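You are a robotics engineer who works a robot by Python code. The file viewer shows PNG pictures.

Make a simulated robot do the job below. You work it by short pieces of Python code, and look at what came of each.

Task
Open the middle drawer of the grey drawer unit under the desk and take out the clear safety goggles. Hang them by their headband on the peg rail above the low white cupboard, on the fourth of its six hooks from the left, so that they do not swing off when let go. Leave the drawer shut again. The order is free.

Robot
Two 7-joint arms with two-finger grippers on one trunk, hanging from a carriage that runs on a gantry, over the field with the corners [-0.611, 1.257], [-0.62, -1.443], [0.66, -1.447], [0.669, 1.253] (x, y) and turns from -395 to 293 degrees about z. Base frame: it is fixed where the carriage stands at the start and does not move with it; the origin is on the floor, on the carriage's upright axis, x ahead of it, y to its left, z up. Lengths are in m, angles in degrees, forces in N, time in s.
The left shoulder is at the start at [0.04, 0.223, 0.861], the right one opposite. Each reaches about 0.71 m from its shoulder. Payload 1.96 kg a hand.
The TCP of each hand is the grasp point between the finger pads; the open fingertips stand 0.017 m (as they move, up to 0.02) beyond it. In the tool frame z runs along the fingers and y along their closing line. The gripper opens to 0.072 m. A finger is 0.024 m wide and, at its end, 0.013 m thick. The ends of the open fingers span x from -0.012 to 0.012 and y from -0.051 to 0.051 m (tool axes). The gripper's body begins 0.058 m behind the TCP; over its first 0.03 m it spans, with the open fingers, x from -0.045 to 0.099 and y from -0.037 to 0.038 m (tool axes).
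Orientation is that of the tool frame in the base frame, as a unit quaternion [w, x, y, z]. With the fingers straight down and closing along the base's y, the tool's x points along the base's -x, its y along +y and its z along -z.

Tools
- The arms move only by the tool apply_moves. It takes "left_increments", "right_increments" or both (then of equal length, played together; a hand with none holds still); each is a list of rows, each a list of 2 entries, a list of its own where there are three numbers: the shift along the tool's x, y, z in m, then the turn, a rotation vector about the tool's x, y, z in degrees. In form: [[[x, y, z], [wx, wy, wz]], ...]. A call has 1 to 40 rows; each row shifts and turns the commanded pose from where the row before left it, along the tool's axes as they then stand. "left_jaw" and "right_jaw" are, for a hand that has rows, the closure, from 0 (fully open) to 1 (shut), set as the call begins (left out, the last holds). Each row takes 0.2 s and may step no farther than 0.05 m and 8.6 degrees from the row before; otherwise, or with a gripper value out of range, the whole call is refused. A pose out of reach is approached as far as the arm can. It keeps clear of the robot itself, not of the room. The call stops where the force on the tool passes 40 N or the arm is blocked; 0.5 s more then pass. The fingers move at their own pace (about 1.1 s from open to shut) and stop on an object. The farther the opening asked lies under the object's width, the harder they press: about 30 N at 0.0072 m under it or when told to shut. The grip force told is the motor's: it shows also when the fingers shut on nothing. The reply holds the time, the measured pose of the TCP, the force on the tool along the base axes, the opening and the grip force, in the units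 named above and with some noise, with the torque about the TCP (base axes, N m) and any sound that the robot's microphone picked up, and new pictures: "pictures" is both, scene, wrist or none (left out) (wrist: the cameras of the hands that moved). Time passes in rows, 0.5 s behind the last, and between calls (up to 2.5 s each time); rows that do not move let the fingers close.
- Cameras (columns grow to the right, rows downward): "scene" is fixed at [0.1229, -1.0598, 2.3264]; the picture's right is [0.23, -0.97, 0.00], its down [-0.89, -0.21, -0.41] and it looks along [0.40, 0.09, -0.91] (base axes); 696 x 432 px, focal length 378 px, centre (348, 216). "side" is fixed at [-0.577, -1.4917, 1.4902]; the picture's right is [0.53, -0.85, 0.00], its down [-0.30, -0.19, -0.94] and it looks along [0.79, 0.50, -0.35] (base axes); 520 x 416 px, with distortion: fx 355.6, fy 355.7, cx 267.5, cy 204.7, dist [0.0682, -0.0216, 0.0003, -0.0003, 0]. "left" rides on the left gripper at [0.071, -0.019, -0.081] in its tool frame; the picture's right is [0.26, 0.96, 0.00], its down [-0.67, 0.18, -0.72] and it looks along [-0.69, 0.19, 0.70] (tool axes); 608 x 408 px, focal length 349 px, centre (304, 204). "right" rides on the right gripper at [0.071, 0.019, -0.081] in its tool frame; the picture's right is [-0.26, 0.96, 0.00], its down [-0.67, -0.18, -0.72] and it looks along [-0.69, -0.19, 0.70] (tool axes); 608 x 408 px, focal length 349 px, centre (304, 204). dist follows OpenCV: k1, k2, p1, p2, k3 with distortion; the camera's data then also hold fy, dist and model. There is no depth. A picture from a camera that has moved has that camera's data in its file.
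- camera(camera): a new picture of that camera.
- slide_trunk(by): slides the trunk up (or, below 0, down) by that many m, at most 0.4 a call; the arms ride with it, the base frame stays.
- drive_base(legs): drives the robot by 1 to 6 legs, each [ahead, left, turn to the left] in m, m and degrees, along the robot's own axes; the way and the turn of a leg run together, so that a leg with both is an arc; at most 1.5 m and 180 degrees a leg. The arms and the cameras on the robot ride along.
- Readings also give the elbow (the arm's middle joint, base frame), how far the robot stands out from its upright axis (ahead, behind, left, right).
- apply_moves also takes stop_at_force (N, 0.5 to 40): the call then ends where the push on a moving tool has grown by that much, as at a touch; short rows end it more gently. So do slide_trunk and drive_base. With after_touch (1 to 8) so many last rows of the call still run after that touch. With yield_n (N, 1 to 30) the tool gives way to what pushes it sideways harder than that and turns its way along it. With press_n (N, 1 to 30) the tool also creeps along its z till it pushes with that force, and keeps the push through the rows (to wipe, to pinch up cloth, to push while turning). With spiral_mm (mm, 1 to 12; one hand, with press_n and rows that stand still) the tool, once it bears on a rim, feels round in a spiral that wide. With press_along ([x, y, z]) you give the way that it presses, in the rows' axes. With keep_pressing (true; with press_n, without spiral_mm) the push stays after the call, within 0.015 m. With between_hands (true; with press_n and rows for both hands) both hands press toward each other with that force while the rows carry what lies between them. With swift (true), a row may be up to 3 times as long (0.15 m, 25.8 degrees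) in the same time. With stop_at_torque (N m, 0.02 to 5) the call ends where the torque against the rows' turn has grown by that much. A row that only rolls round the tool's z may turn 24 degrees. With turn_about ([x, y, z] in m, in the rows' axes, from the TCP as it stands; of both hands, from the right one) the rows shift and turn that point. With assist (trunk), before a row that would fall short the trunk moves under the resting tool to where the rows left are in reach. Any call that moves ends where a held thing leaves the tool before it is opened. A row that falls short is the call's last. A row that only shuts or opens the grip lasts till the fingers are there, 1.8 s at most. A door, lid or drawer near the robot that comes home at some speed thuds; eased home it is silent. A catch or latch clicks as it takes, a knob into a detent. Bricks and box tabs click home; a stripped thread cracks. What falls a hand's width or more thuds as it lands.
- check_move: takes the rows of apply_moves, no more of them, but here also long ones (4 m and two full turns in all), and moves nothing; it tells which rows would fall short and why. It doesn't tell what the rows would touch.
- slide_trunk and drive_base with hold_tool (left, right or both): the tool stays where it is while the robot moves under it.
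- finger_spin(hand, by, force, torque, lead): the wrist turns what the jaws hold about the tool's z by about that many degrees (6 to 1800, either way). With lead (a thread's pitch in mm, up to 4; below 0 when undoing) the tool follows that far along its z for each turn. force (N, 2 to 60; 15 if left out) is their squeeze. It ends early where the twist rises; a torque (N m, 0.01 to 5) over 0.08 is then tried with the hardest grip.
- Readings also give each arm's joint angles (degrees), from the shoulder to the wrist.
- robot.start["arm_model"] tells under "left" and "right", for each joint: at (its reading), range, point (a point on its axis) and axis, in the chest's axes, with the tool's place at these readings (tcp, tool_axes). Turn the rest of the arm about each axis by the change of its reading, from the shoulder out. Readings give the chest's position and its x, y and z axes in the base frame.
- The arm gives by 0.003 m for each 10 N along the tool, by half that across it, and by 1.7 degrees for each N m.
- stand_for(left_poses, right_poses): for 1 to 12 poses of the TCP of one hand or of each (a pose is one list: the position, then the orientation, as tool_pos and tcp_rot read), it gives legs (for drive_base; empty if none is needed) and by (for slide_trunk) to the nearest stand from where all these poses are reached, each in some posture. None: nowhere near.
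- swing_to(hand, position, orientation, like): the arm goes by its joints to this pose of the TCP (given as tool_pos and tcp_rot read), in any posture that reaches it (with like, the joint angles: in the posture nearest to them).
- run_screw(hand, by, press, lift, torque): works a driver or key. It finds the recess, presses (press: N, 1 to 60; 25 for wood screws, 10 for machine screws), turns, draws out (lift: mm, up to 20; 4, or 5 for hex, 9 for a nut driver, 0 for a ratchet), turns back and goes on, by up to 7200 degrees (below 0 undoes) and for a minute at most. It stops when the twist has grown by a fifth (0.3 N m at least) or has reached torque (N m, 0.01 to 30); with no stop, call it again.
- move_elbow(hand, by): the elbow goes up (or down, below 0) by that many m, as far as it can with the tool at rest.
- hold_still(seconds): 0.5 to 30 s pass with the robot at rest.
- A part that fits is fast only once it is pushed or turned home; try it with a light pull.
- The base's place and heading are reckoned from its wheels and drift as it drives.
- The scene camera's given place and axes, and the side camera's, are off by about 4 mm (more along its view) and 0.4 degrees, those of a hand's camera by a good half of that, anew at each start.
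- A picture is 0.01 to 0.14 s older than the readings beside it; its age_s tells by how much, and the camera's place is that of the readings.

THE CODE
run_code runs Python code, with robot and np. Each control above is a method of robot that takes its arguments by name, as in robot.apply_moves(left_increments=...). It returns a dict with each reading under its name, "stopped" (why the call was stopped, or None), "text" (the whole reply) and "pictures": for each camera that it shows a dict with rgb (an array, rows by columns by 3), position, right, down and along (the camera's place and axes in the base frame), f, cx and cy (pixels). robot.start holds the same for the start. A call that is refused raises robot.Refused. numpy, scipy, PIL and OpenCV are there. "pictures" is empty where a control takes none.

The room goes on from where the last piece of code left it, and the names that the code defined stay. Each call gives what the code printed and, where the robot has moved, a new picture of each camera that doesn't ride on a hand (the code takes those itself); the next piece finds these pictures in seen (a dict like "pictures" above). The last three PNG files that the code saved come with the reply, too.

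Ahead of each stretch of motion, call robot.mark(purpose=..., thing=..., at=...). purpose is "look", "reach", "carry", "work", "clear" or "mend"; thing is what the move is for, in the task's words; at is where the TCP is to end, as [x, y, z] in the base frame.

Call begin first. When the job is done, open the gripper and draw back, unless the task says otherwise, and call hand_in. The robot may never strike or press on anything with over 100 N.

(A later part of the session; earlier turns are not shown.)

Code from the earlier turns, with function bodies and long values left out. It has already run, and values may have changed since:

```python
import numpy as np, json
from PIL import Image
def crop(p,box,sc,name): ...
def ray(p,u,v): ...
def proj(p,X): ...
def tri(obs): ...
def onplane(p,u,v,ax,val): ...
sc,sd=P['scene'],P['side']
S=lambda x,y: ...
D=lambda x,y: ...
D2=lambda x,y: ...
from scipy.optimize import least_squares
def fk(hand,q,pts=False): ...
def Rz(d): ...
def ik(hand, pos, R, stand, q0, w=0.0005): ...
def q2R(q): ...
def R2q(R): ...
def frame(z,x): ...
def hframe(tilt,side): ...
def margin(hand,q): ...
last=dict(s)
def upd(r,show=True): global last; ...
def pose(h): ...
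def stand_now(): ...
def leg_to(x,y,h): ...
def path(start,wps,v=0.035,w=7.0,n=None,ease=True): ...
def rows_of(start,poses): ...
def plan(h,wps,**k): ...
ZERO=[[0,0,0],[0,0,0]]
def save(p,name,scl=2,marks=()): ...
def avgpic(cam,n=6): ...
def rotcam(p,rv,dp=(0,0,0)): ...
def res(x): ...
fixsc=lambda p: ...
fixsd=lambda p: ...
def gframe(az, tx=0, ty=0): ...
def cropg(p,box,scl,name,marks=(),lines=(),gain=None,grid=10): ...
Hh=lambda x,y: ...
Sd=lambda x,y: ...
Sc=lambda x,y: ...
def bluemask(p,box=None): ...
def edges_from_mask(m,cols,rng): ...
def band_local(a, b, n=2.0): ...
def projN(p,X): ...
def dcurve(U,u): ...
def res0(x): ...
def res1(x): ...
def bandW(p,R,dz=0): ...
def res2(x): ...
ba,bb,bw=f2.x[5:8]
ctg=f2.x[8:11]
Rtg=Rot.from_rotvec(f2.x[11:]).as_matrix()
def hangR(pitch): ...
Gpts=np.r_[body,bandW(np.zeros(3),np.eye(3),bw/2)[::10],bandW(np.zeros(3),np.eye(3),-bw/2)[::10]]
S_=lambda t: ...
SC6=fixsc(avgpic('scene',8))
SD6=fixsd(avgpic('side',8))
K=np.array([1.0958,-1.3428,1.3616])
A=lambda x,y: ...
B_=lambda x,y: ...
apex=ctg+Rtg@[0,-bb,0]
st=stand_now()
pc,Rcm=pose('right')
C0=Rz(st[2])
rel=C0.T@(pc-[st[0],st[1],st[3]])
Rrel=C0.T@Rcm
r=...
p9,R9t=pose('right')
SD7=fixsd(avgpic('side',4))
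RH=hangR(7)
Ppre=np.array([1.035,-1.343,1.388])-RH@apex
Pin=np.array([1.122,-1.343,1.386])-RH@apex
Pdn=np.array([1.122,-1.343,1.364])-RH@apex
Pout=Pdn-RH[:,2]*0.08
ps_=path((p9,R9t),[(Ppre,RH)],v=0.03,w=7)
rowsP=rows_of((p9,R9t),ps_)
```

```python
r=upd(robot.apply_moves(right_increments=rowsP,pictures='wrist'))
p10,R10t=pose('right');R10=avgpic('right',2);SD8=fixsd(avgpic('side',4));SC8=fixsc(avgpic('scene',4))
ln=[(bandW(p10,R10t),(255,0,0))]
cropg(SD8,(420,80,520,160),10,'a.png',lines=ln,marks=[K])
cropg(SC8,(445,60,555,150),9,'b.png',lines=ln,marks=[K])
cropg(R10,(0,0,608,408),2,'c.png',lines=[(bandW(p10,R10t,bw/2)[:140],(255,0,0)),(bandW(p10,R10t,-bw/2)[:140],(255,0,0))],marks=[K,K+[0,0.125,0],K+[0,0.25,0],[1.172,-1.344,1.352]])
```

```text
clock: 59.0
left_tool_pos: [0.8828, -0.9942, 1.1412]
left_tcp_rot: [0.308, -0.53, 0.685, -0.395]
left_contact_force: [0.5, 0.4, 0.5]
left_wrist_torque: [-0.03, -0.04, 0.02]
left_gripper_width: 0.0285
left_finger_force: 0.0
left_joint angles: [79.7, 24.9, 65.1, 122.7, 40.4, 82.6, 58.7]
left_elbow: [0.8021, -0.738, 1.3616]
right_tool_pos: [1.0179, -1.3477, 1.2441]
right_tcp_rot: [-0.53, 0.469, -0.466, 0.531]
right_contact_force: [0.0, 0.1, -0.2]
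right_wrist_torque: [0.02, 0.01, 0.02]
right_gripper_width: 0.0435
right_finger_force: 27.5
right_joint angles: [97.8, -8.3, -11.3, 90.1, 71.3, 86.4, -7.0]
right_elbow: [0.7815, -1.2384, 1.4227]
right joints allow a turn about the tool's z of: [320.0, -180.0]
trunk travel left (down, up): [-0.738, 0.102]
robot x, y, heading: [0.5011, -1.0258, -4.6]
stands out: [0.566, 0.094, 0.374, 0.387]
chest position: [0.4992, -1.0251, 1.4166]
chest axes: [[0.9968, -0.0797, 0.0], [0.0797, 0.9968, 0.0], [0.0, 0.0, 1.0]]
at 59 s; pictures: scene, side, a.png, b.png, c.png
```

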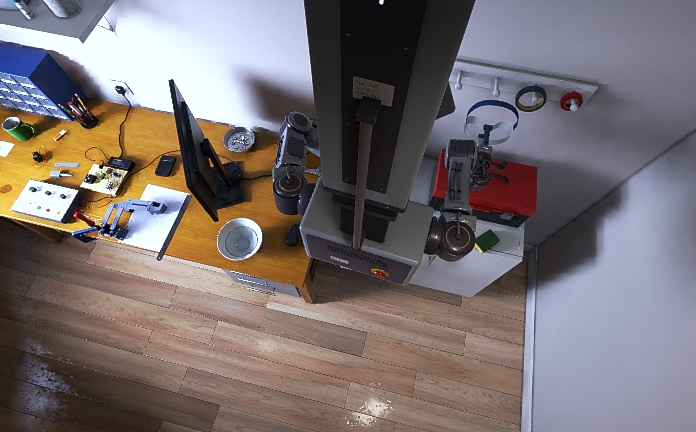

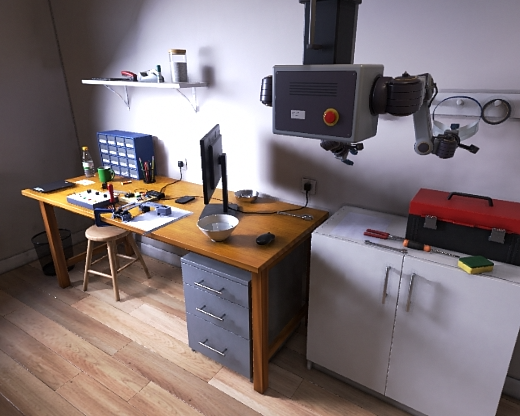

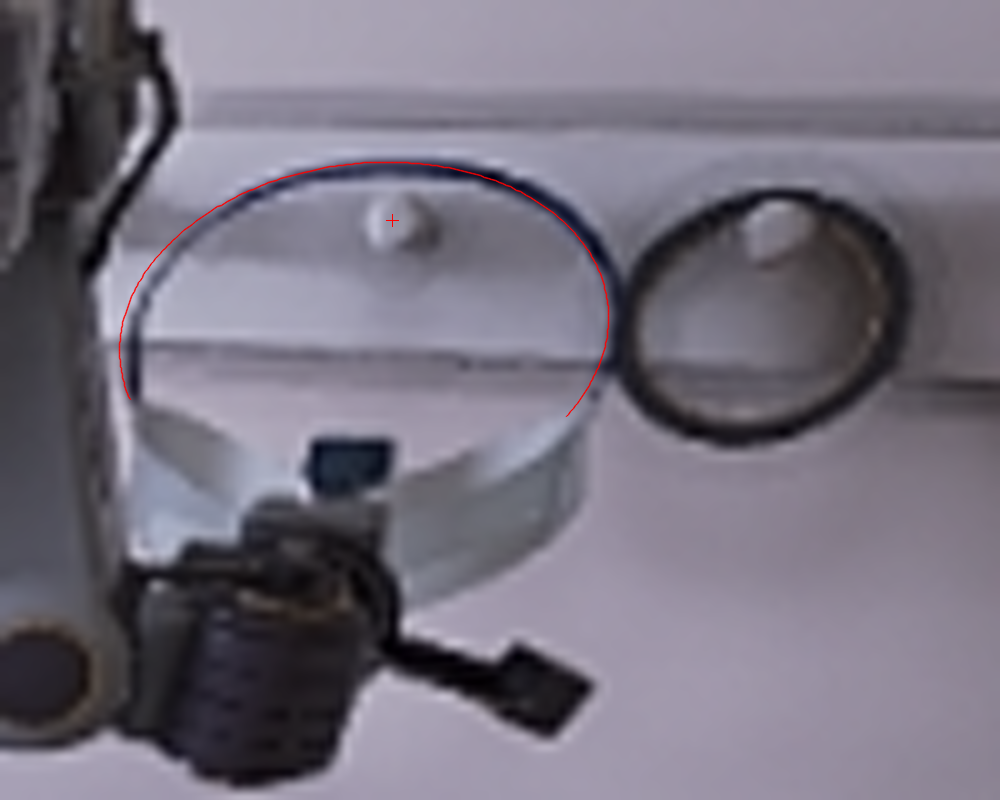

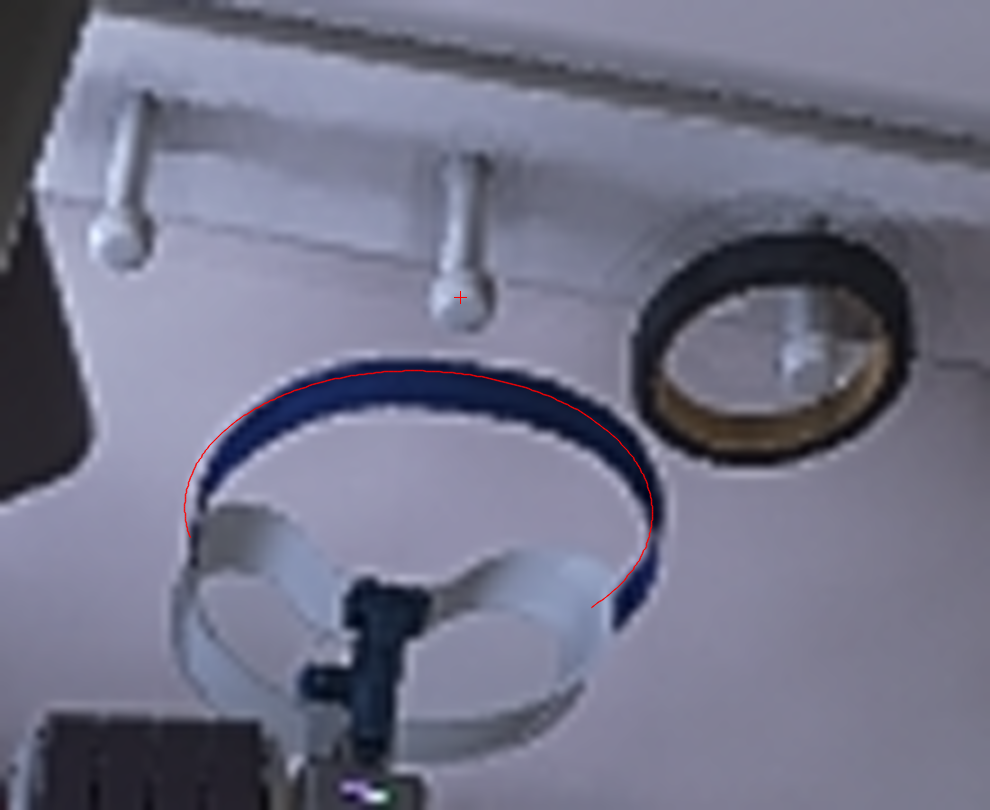

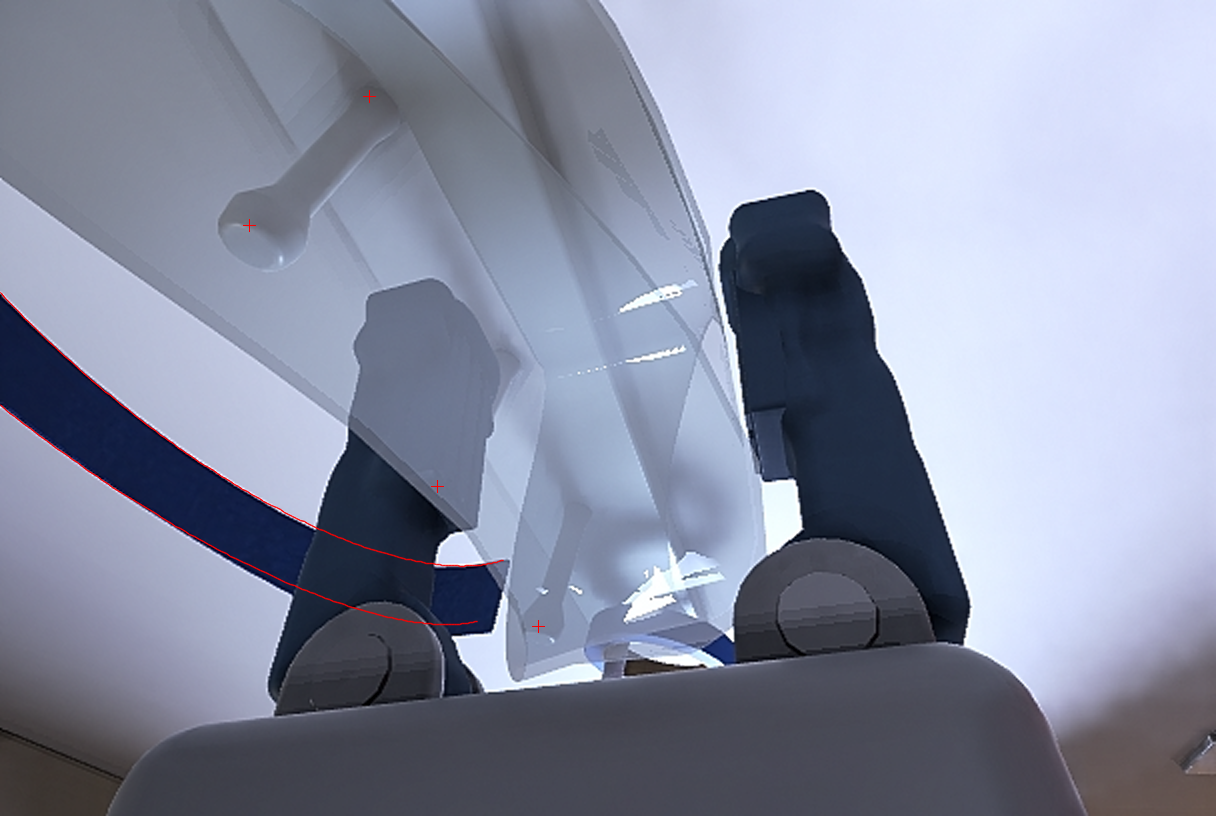

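```python
o1=[(420+u/10,80+v/10) for u,v in[(134,370),(145,295),(210,217),(300,178),(390,169),(490,180),(570,220),(610,275)]]
o2=[(445+u/9,60+v/9) for u,v in[(208,480),(260,421),(330,391),(400,382),(480,388),(560,411),(625,450),(655,505),(648,570)]]
def res3(d):
    B=bandW(p10,R10t)+d;U1=projN(SD8,B);U2=projN(SC8,B)
    return [dcurve(U1,np.array(u)) for u in o1]+[dcurve(U2,np.array(u)) for u in o2]
f3=least_squares(res3,np.zeros(3),x_scale=0.001);off=f3.x;print(off,np.round(f3.fun,2))
K2,_=tri([(SC8,445+462/9,60+299/9),(SD8,420+395/10,80+222/10)]);print('knob',K2,_)
ap=p10+R10t@apex+off;print('apex',ap)
print('knob by hand cam',onplane(R10,263/2,229/2,1,-1.343-off[1]))
dIn=np.array([1.123,-1.341,1.388])-ap;print(dIn)
robot.mark(purpose="carry",thing="clear safety goggles (headband over the fourth hook)",at=(p10+dIn-[0,0,0.023]).tolist())
rows=plan('right',[(p10+[0.035,dIn[1],dIn[2]],R10t),(p10+dIn,R10t)],v=0.015)
r=upd(robot.apply_moves(right_increments=rows,pictures='wrist'))
p11,R11t=pose('right');R11=avgpic('right',2);SD9=fixsd(avgpic('side',4));SC9=fixsc(avgpic('scene',4))
ln=[(bandW(p11,R11t)+off,(255,0,0))]
cropg(SD9,(420,80,520,160),10,'a.png',lines=ln,marks=[K])
cropg(SC9,(445,50,555,140),9,'b.png',lines=ln,marks=[K])
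save(R11,'c.png',2)
```

```text
[-0.0032 -0.0037 -0.0014] [ 0.41  0.1  -0.41 -0.17  0.3   0.1  -0.08  0.08  0.54 -0.13 -0.31 -0.13
  0.13  0.2  -0.03  0.36  0.03]
knob [ 1.0959 -1.3437  1.3607] [0.0, 0.0]
apex [ 1.0319 -1.3473  1.3859]
knob by hand cam [ 1.0993 -1.3393  1.3614]
[0.0911 0.0063 0.0021]
clock: 61.2
left_tool_pos: [0.8828, -0.9941, 1.1411]
left_tcp_rot: [0.308, -0.53, 0.685, -0.395]
left_contact_force: [-1.1, 0.3, 0.6]
left_wrist_torque: [0.01, 0.02, 0.0]
left_gripper_width: 0.0285
left_finger_force: 0.0
left_joint angles: [79.6, 24.9, 65.1, 122.7, 40.4, 82.6, 58.7]
left_elbow: [0.8021, -0.738, 1.3616]
right_tool_pos: [1.1091, -1.3413, 1.2451]
right_tcp_rot: [-0.53, 0.469, -0.466, 0.531]
right_contact_force: [-0.1, -0.7, -1.3]
right_wrist_torque: [-0.03, -0.03, 0.01]
right_gripper_width: 0.0431
right_finger_force: 27.3
right_joint angles: [86.2, -19.1, -40.8, 66.0, 37.6, 59.7, -17.3]
right_elbow: [0.7747, -1.2017, 1.3787]
right joints allow a turn about the tool's z of: [360.0, -180.0]
trunk travel left (down, up): [-0.738, 0.102]
robot x, y, heading: [0.5011, -1.0258, -4.6]
stands out: [0.658, 0.094, 0.374, 0.374]
chest position: [0.4992, -1.0251, 1.4165]
chest axes: [[0.9968, -0.0797, 0.0], [0.0797, 0.9968, 0.0], [0.0, 0.0, 1.0]]
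at 61 s; pictures: scene, side, a.png, b.png, c.png
```

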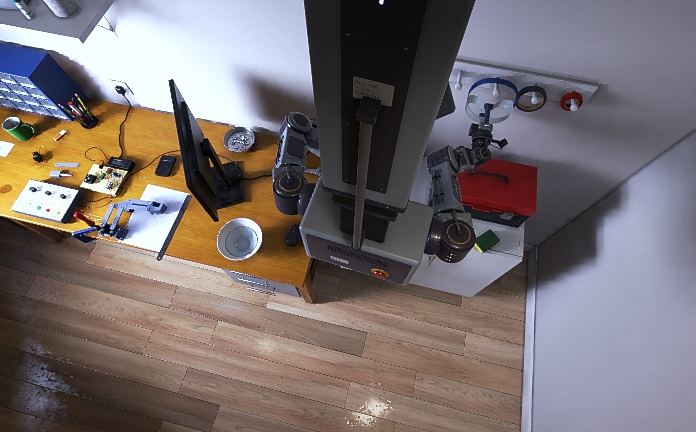

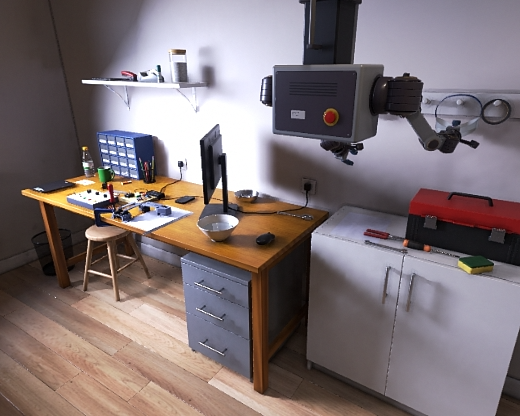

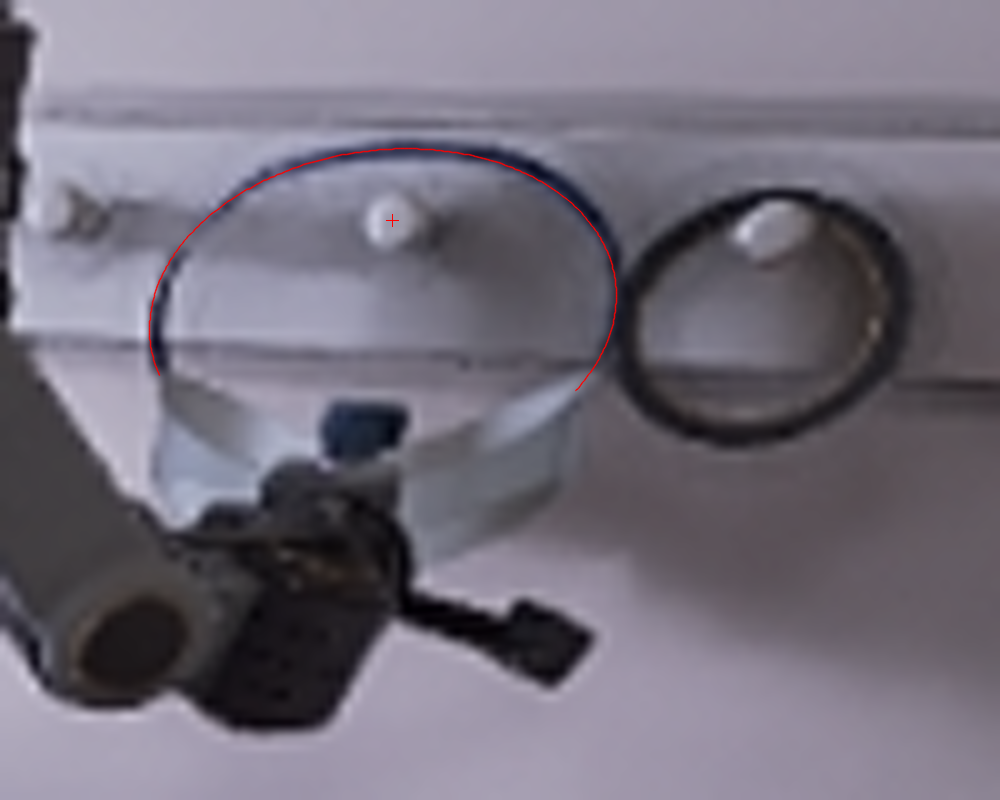

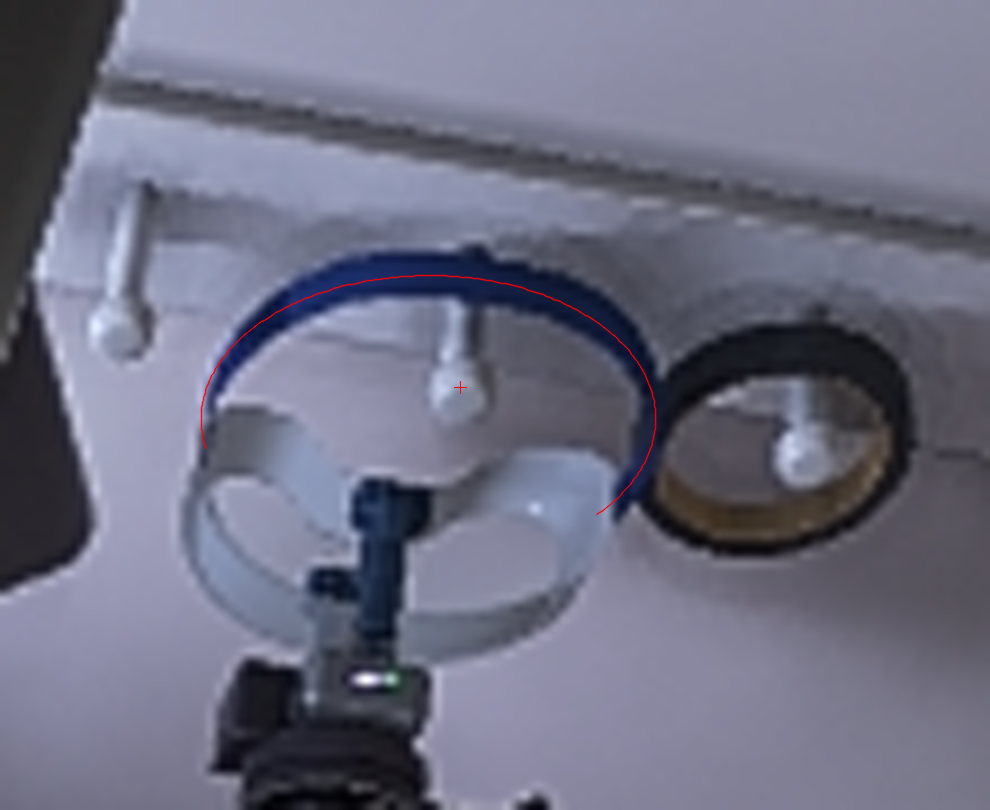

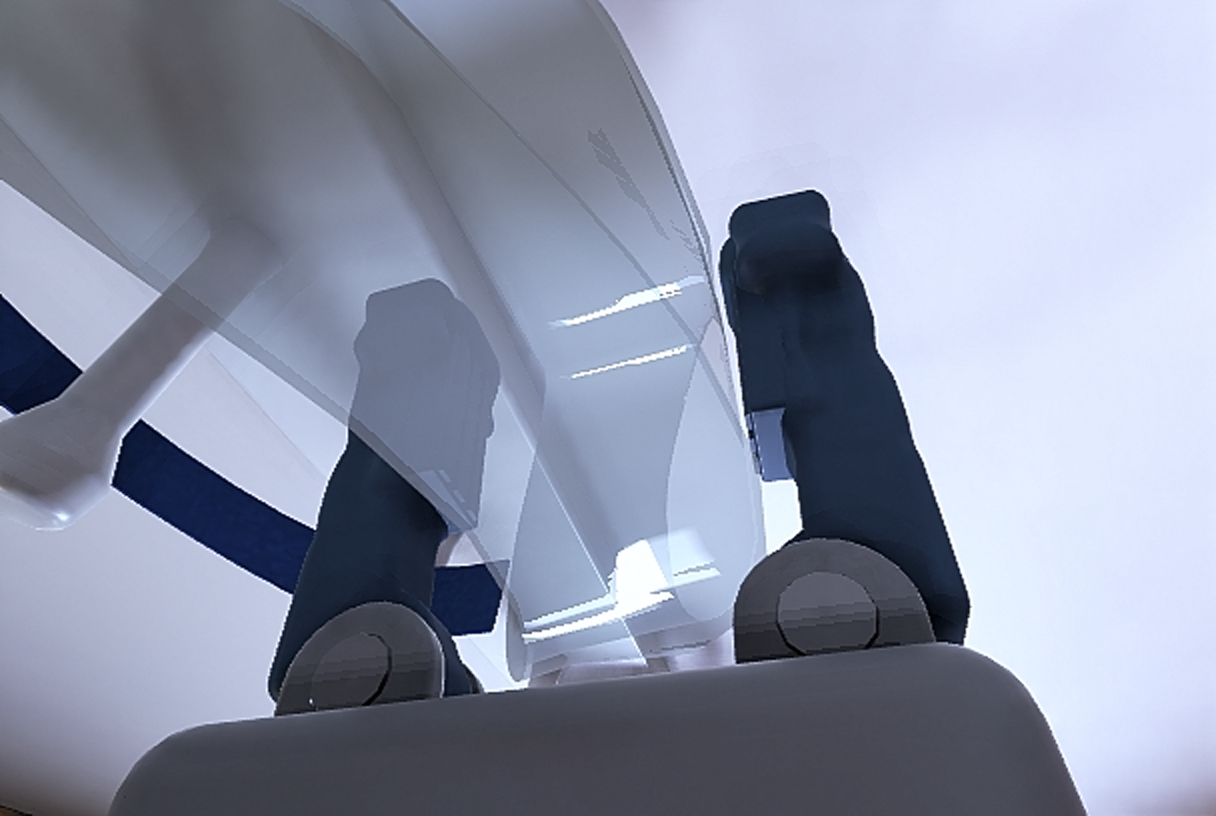

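```python
p,R=pose('right')
rows=plan('right',[(p+[0.001,0,-0.023],R)],n=7)
r=upd(robot.apply_moves(right_increments=rows,stop_at_force=3,pictures='wrist'))
p12,R12t=pose('right');R12=avgpic('right',2);SD10=fixsd(avgpic('side',4));SC10=fixsc(avgpic('scene',4))
cropg(SD10,(420,80,520,160),10,'a.png',marks=[K])
cropg(SC10,(445,50,555,140),9,'b.png',marks=[K])
save(R12,'c.png',2);print(p12+R12t@apex+off)
```

```text
clock: 63.2
left_tool_pos: [0.883, -0.9942, 1.1412]
left_tcp_rot: [0.308, -0.53, 0.685, -0.395]
left_contact_force: [0.7, -0.2, 0.2]
left_wrist_torque: [-0.03, -0.01, 0.02]
left_gripper_width: 0.0285
left_finger_force: 0.1
left_joint angles: [79.6, 24.9, 65.1, 122.7, 40.4, 82.6, 58.7]
left_elbow: [0.8021, -0.738, 1.3616]
right_tool_pos: [1.1115, -1.3424, 1.2273]
right_tcp_rot: [-0.53, 0.469, -0.467, 0.53]
right_contact_force: [0.5, 0.4, 0.4]
right_wrist_torque: [-0.04, 0.03, -0.02]
right_gripper_width: 0.0431
right_finger_force: 27.1
right_joint angles: [83.3, -17.5, -39.9, 62.1, 38.1, 59.1, -18.9]
right_elbow: [0.7741, -1.2104, 1.3651]
right joints allow a turn about the tool's z of: [360.0, -240.0]
trunk travel left (down, up): [-0.738, 0.102]
robot x, y, heading: [0.5011, -1.0258, -4.6]
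stands out: [0.659, 0.094, 0.374, 0.374]
chest position: [0.4993, -1.0252, 1.4165]
chest axes: [[0.9968, -0.0797, 0.0001], [0.0797, 0.9968, 0.0], [-0.0001, 0.0, 1.0]]
stopped in row 7 (right hand): the force on the tool changed by as much as was asked; the commanded pose now lies on the row's line, as far along as the tool got
[ 1.1258 -1.3423  1.369 ]
at 63 s; pictures: scene, side, a.png, b.png, c.png
```

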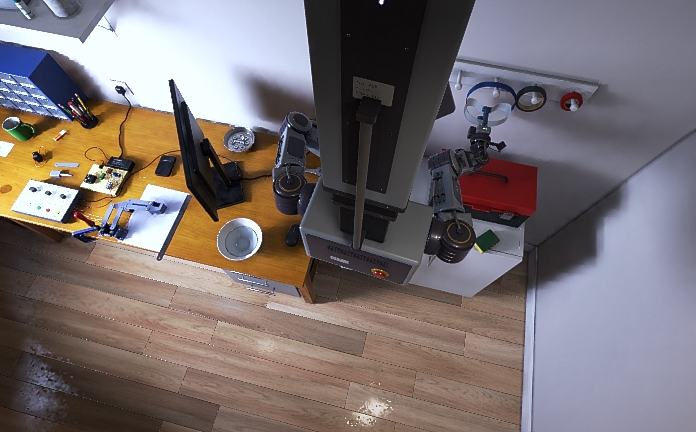

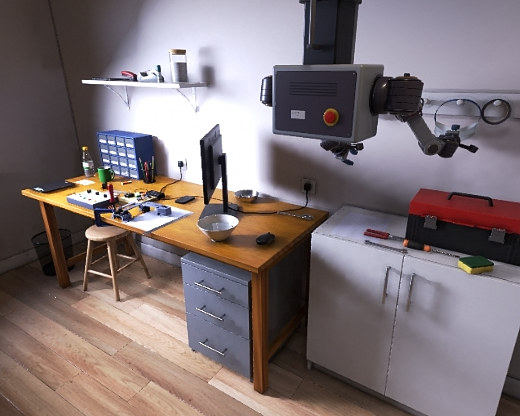

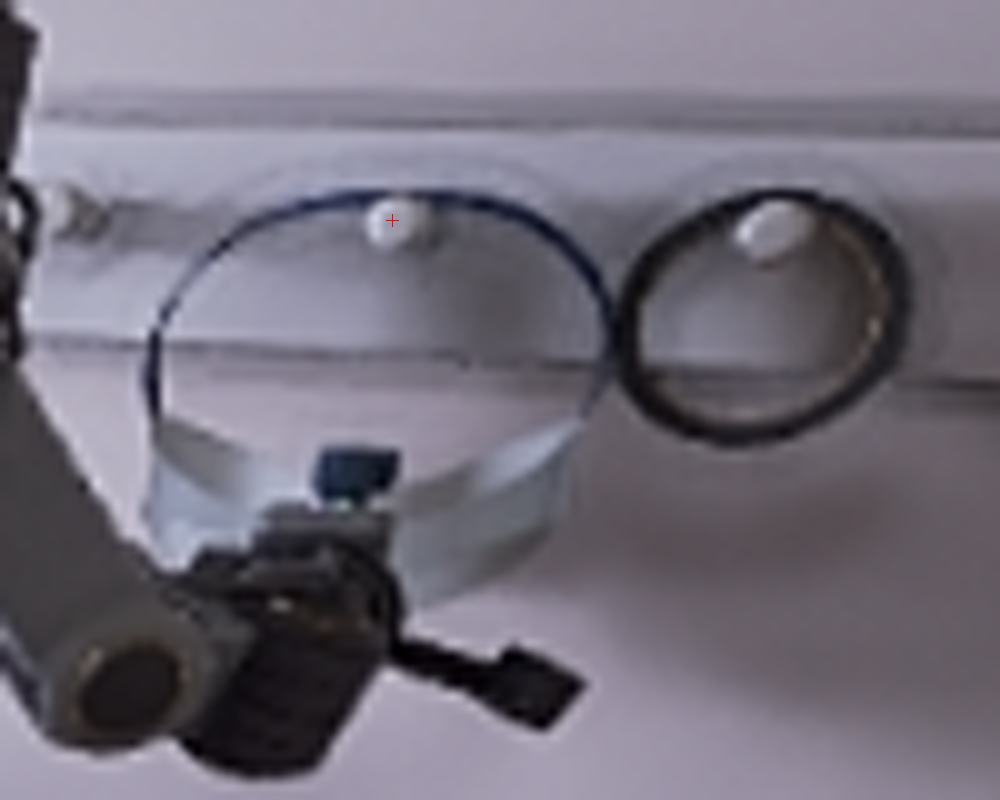

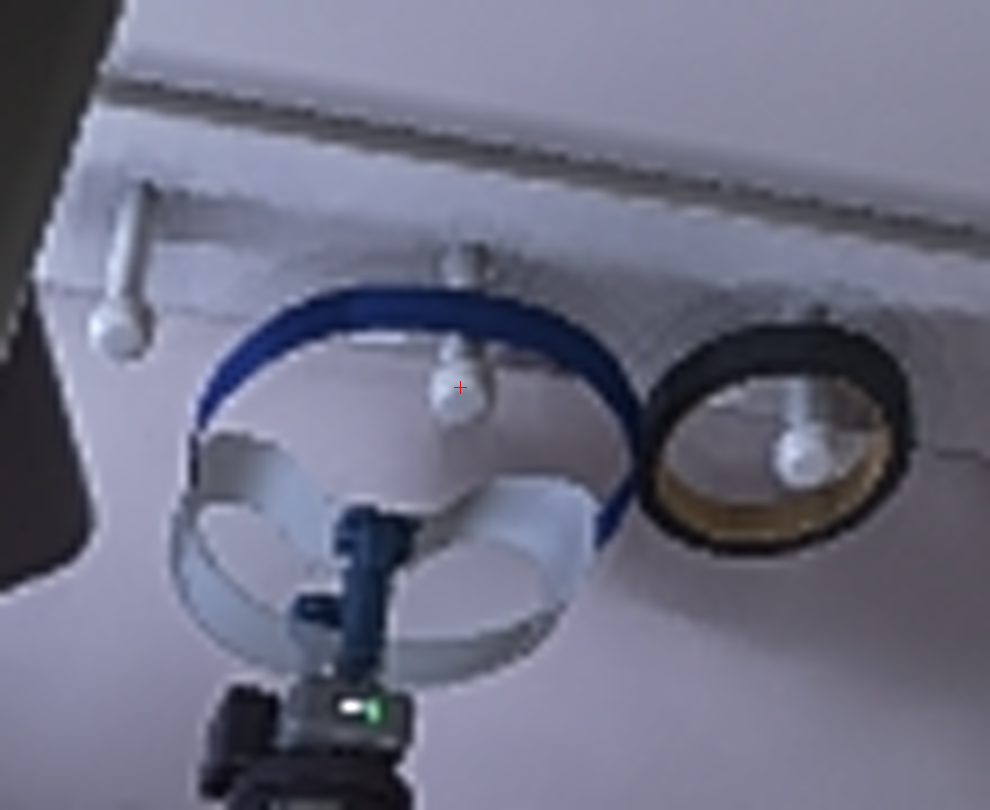

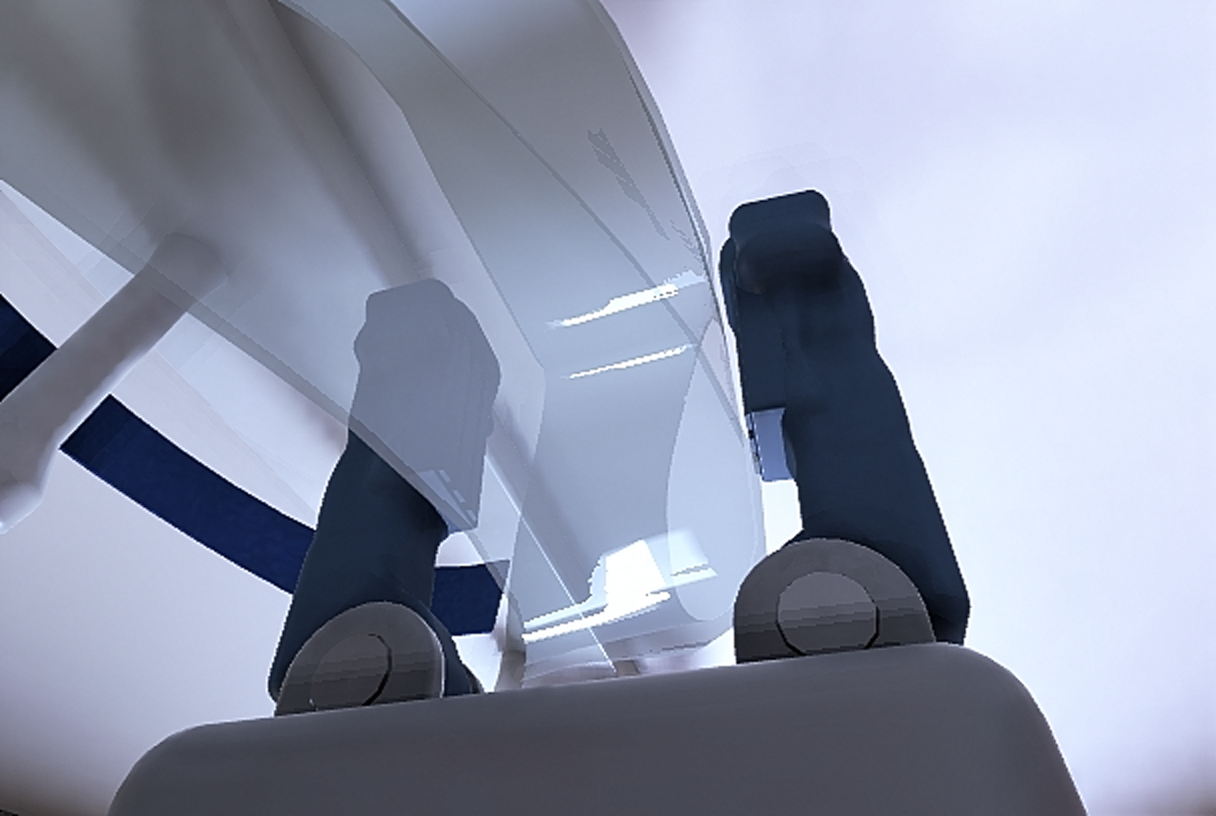

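```python
p,R=pose('right');Pend=p+[-0.15,0,-0.015]
robot.mark(purpose="clear",thing="clear safety goggles",at=Pend.tolist())
r=upd(robot.apply_moves(right_increments=[ZERO]*3,right_jaw=0.0,pictures='wrist'))
R13=robot.camera(camera='right')['pictures']['right'];SD11=fixsd(avgpic('side',2));SC11=fixsc(avgpic('scene',2))
cropg(SD11,(420,80,520,160),10,'a.png',marks=[K])
cropg(SC11,(445,50,555,140),9,'b.png',marks=[K])
save(R13,'c.png',2)
```

```text
clock: 64.3
left_tool_pos: [0.8828, -0.9941, 1.1412]
left_tcp_rot: [0.308, -0.53, 0.685, -0.395]
left_contact_force: [0.4, -0.6, -0.6]
left_mean force: [-0.37, -0.03, -0.09]
left_wrist_torque: [0.02, -0.01, -0.07]
left_gripper_width: 0.0285
left_finger_force: 0.1
left_joint angles: [79.6, 24.9, 65.1, 122.7, 40.4, 82.6, 58.7]
left_elbow: [0.8021, -0.738, 1.3616]
right_tool_pos: [1.1114, -1.3424, 1.2272]
right_tcp_rot: [-0.53, 0.469, -0.467, 0.53]
right_contact_force: [0.8, 0.0, 0.1]
right_mean force: [0.07, -0.1, 0.04]
right_wrist_torque: [-0.02, 0.03, 0.02]
right_gripper_width: 0.072
right_finger_force: 0.1
right_joint angles: [83.3, -17.5, -40.0, 62.1, 38.1, 59.1, -18.9]
right_elbow: [0.7741, -1.2104, 1.3651]
right joints allow a turn about the tool's z of: [360.0, -240.0]
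trunk travel left (down, up): [-0.738, 0.102]
robot x, y, heading: [0.5011, -1.0258, -4.6]
stands out: [0.658, 0.094, 0.374, 0.374]
chest position: [0.4992, -1.0251, 1.4165]
chest axes: [[0.9968, -0.0797, 0.0], [0.0797, 0.9968, 0.0], [0.0, 0.0, 1.0]]
at 65 s; pictures: scene, side, a.png, b.png, c.png
```

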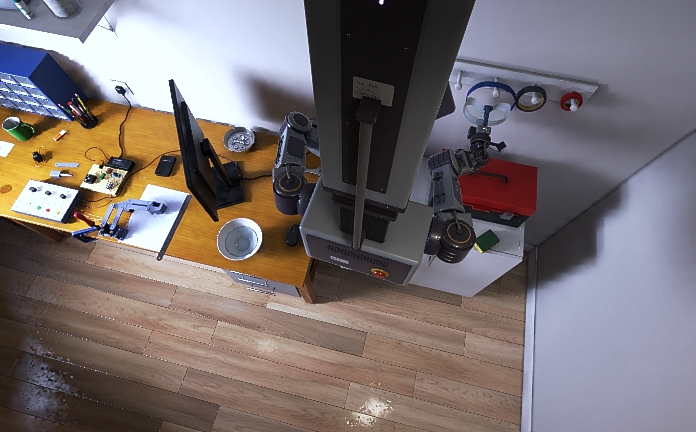

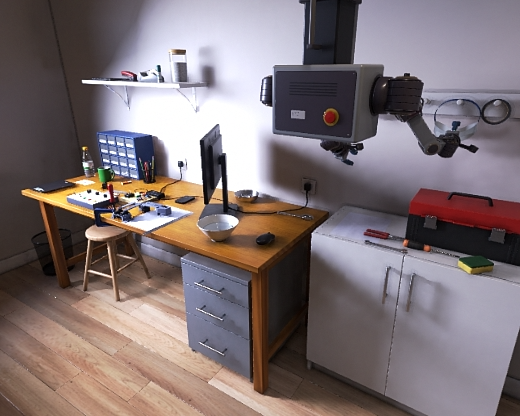

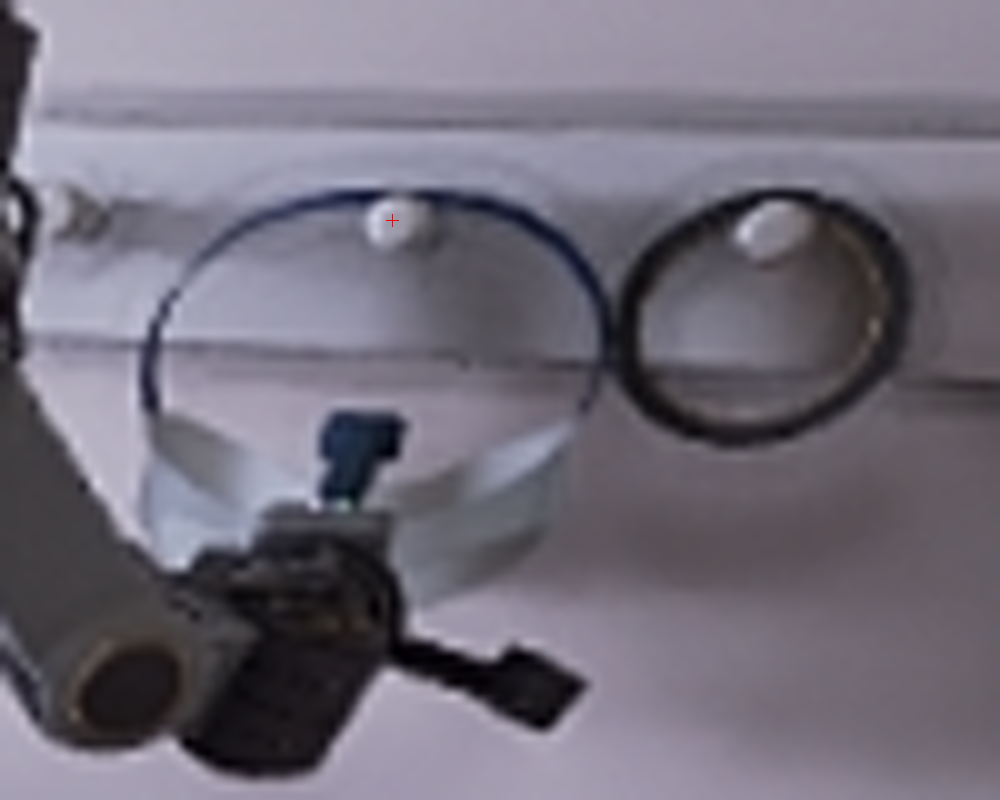

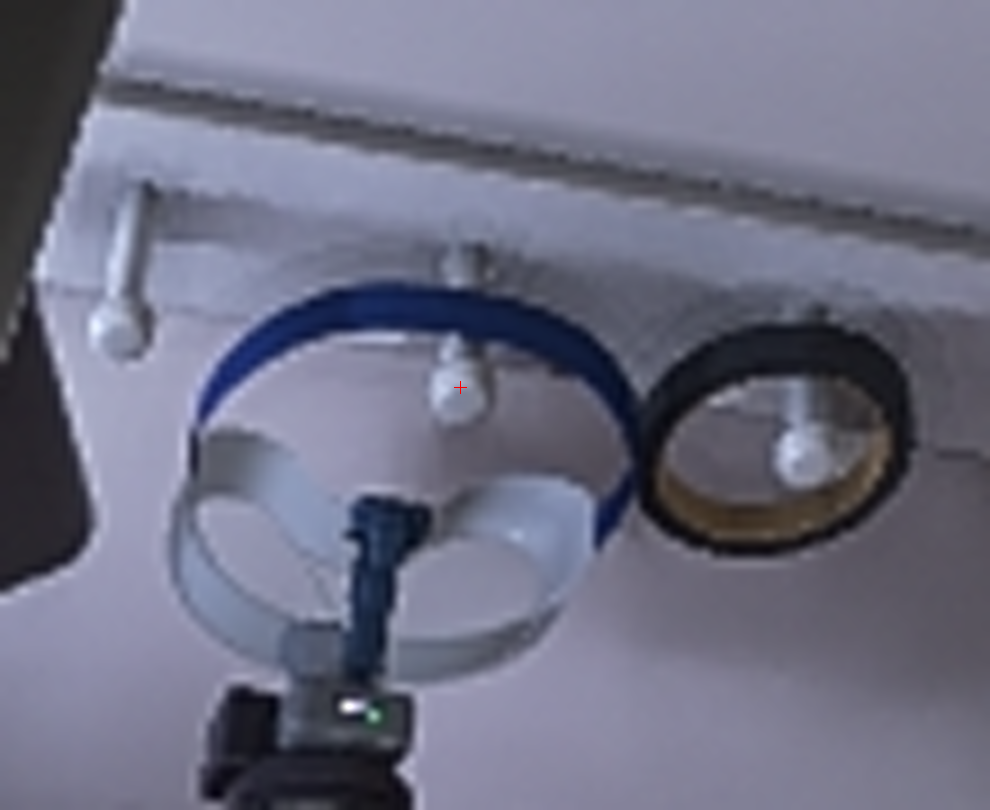

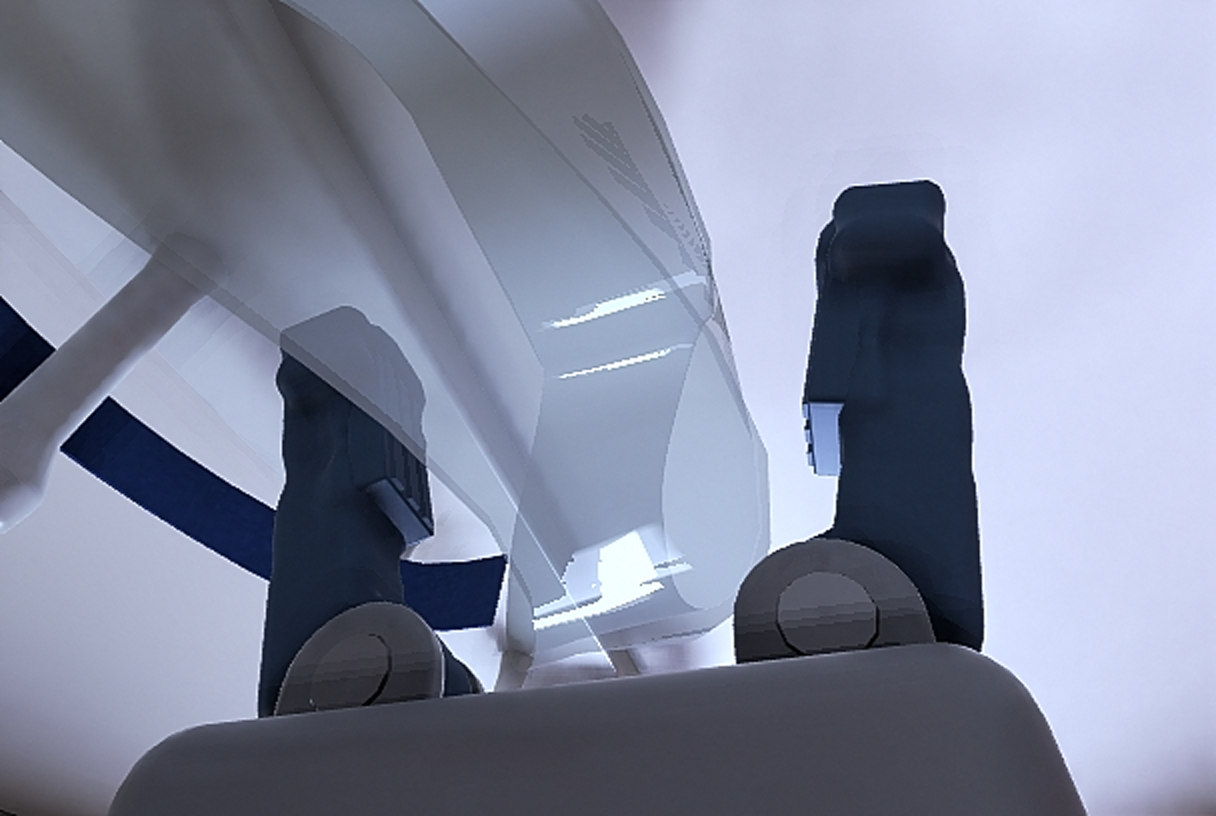

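```python
p,R=pose('right')
rows=plan('right',[(p-R[:,2]*0.15,R)],v=0.02)
c=robot.check_move(right_increments=rows)['text'];print(c)
if c.startswith('every'):
    r=upd(robot.apply_moves(right_increments=rows,left_increments=[ZERO]*len(rows),left_jaw=0.0,pictures='wrist'))
    R14=r['pictures']['right'];SD12=fixsd(avgpic('side',3));SC12=fixsc(avgpic('scene',3))
    cropg(SD12,(420,80,520,160),10,'a.png')
    cropg(SC12,(445,50,605,140),7,'b.png')
    save(R14,'c.png',2)
```

```text
every row is in reach
clock: 68.3
left_tool_pos: [0.8829, -0.9941, 1.1411]
left_tcp_rot: [0.308, -0.53, 0.685, -0.395]
left_contact_force: [0.1, -0.2, -0.5]
left_wrist_torque: [0.03, 0.0, 0.04]
left_gripper_width: 0.0721
left_finger_force: 0.1
left_joint angles: [79.6, 25.0, 65.3, 122.7, 40.6, 82.5, 58.7]
left_elbow: [0.805, -0.7384, 1.3572]
right_tool_pos: [0.9622, -1.342, 1.2098]
right_tcp_rot: [-0.53, 0.468, -0.468, 0.53]
right_contact_force: [-0.4, -0.8, -0.2]
right_wrist_torque: [0.03, -0.02, 0.0]
right_gripper_width: 0.072
right_finger_force: 0.0
right_joint angles: [99.2, 10.5, 8.0, 101.2, 65.1, 106.1, -34.1]
right_elbow: [0.7747, -1.3132, 1.4276]
left joints allow a turn about the tool's z of: [270.0, -210.0]
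right joints allow a turn about the tool's z of: [280.0, -140.0]
trunk travel left (down, up): [-0.738, 0.102]
robot x, y, heading: [0.5011, -1.0258, -4.6]
stands out: [0.509, 0.094, 0.374, 0.385]
chest position: [0.4992, -1.0252, 1.4162]
chest axes: [[0.9968, -0.0797, 0.0], [0.0797, 0.9968, 0.0], [0.0, 0.0, 1.0]]
at 68 s; pictures: scene, side, a.png, b.png, c.png
```

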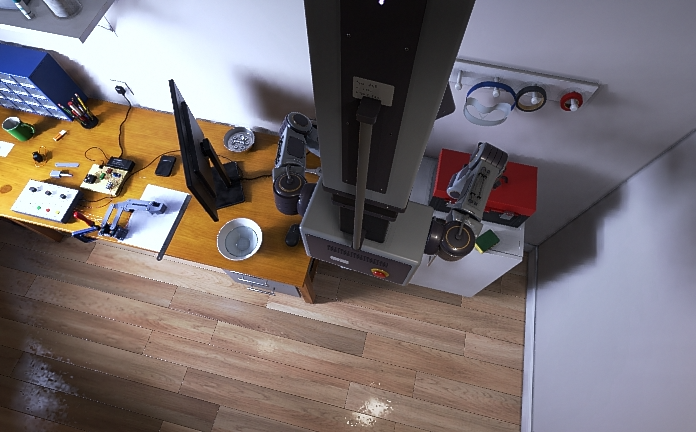

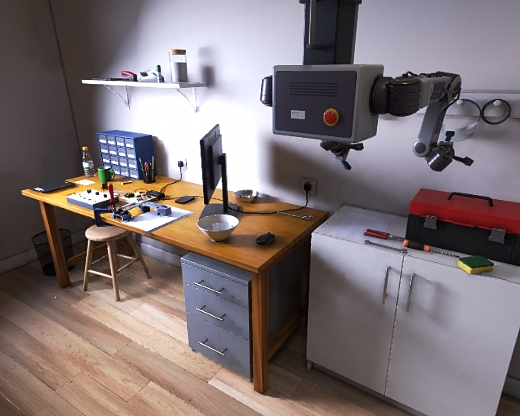

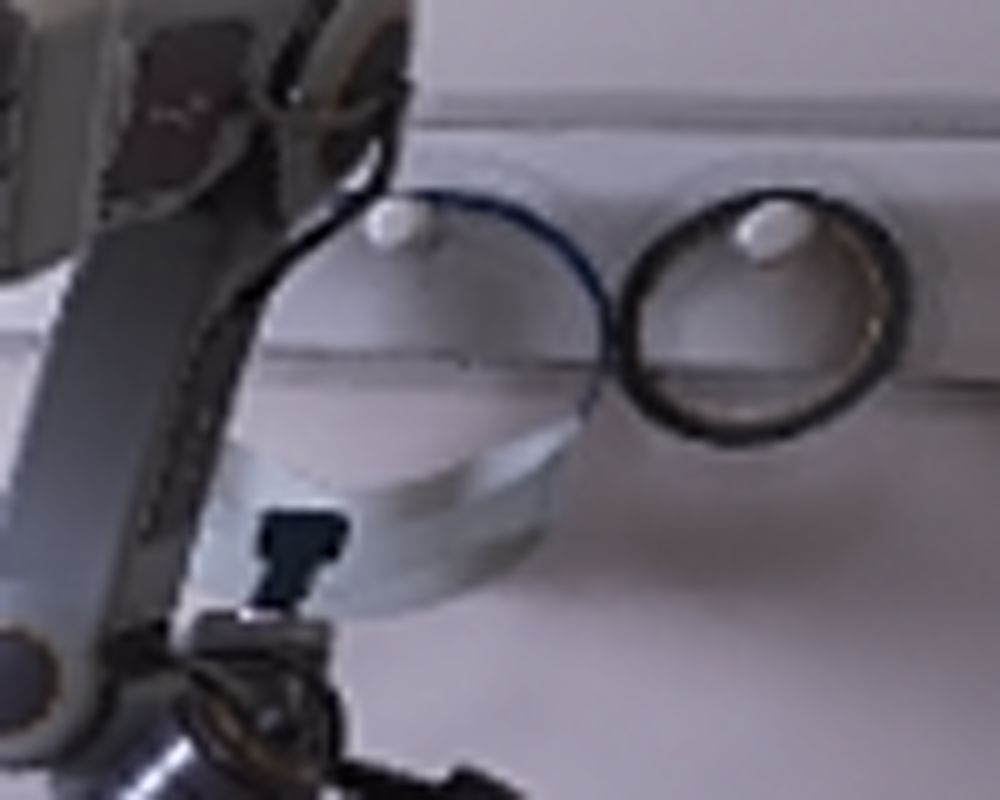

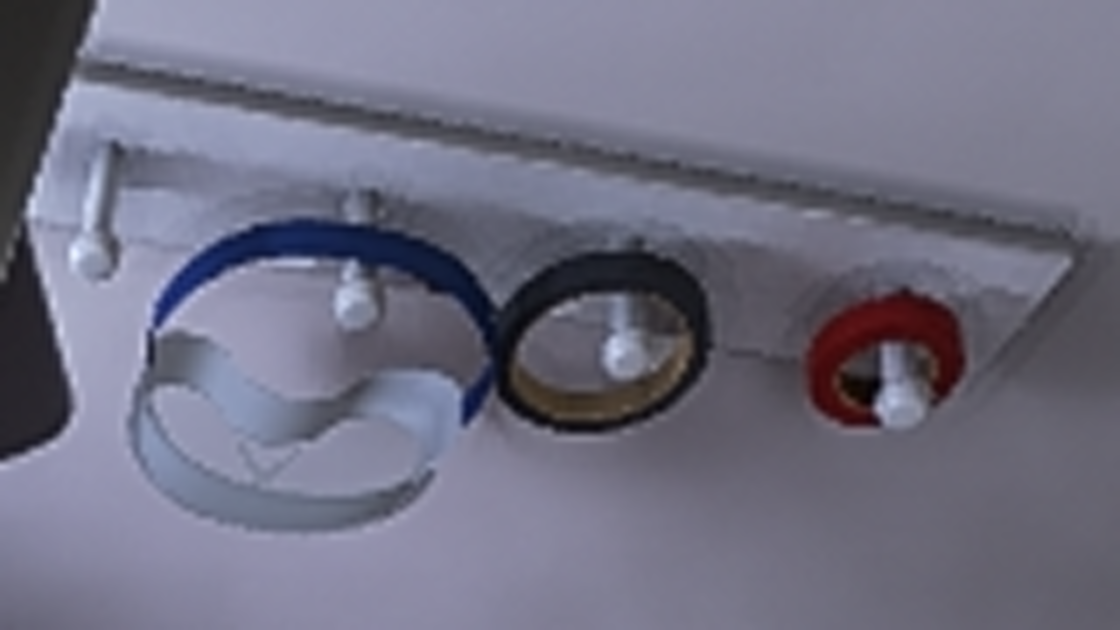

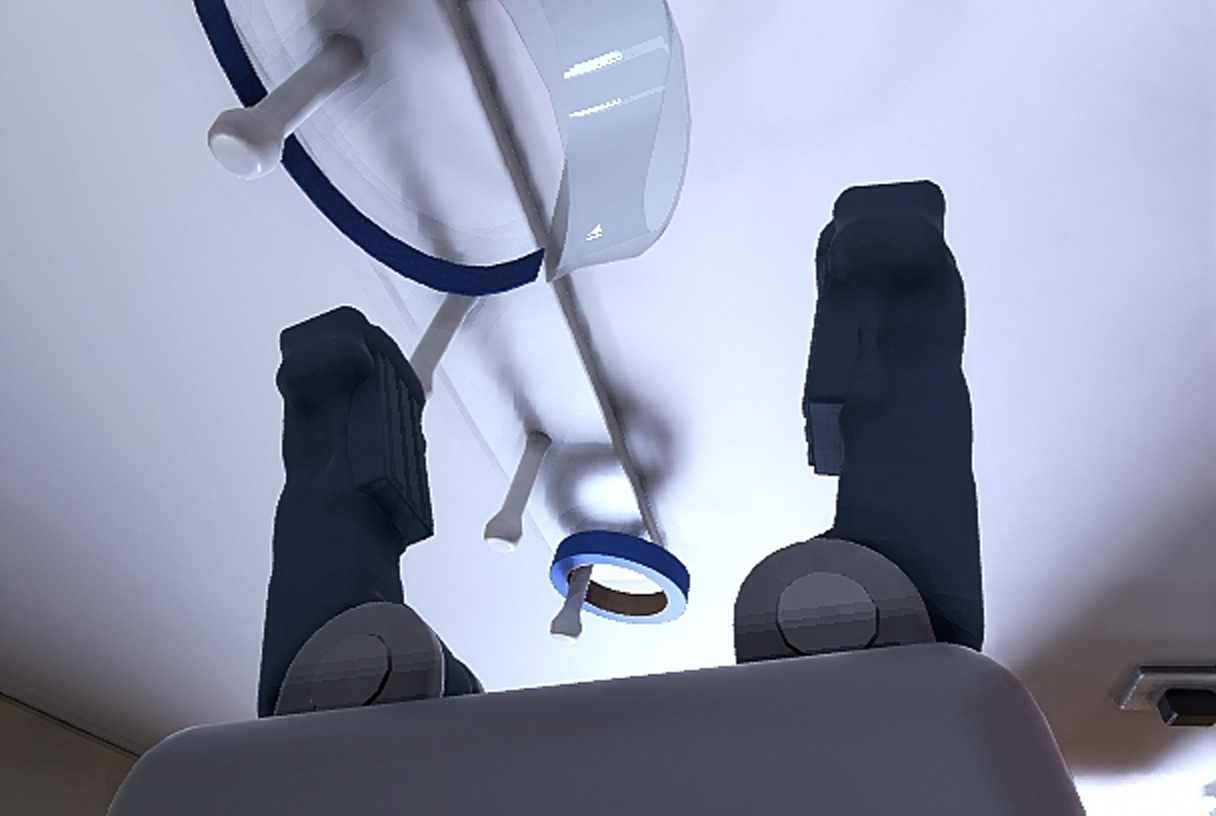

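```python
Ra=robot.camera(camera='right')['pictures']['right'];SDf=avgpic('side',4);Rb=robot.camera(camera='right')['pictures']['right']
for p in(R14,Ra,Rb):
    m=bluemask(p)[0:150,90:290];y,x=np.nonzero(m);print('band centroid',x.mean().round(2),y.mean().round(2))
a=np.hstack([sd['rgb'][240:400,170:280],SDf['rgb'][240:400,170:280]]);crop(a,(0,0,220,160),5,'a.png')
d=np.abs(SDf['rgb'].astype(int)-sd['rgb']).max(2);Image.fromarray(np.clip(d*3,0,255).astype(np.uint8)).resize((1040,832)).save('b.png')
```

```text
band centroid 88.04 94.18
band centroid 87.94 94.11
band centroid 88.24 94.36
at 68 s; pictures: a.png, b.png
```

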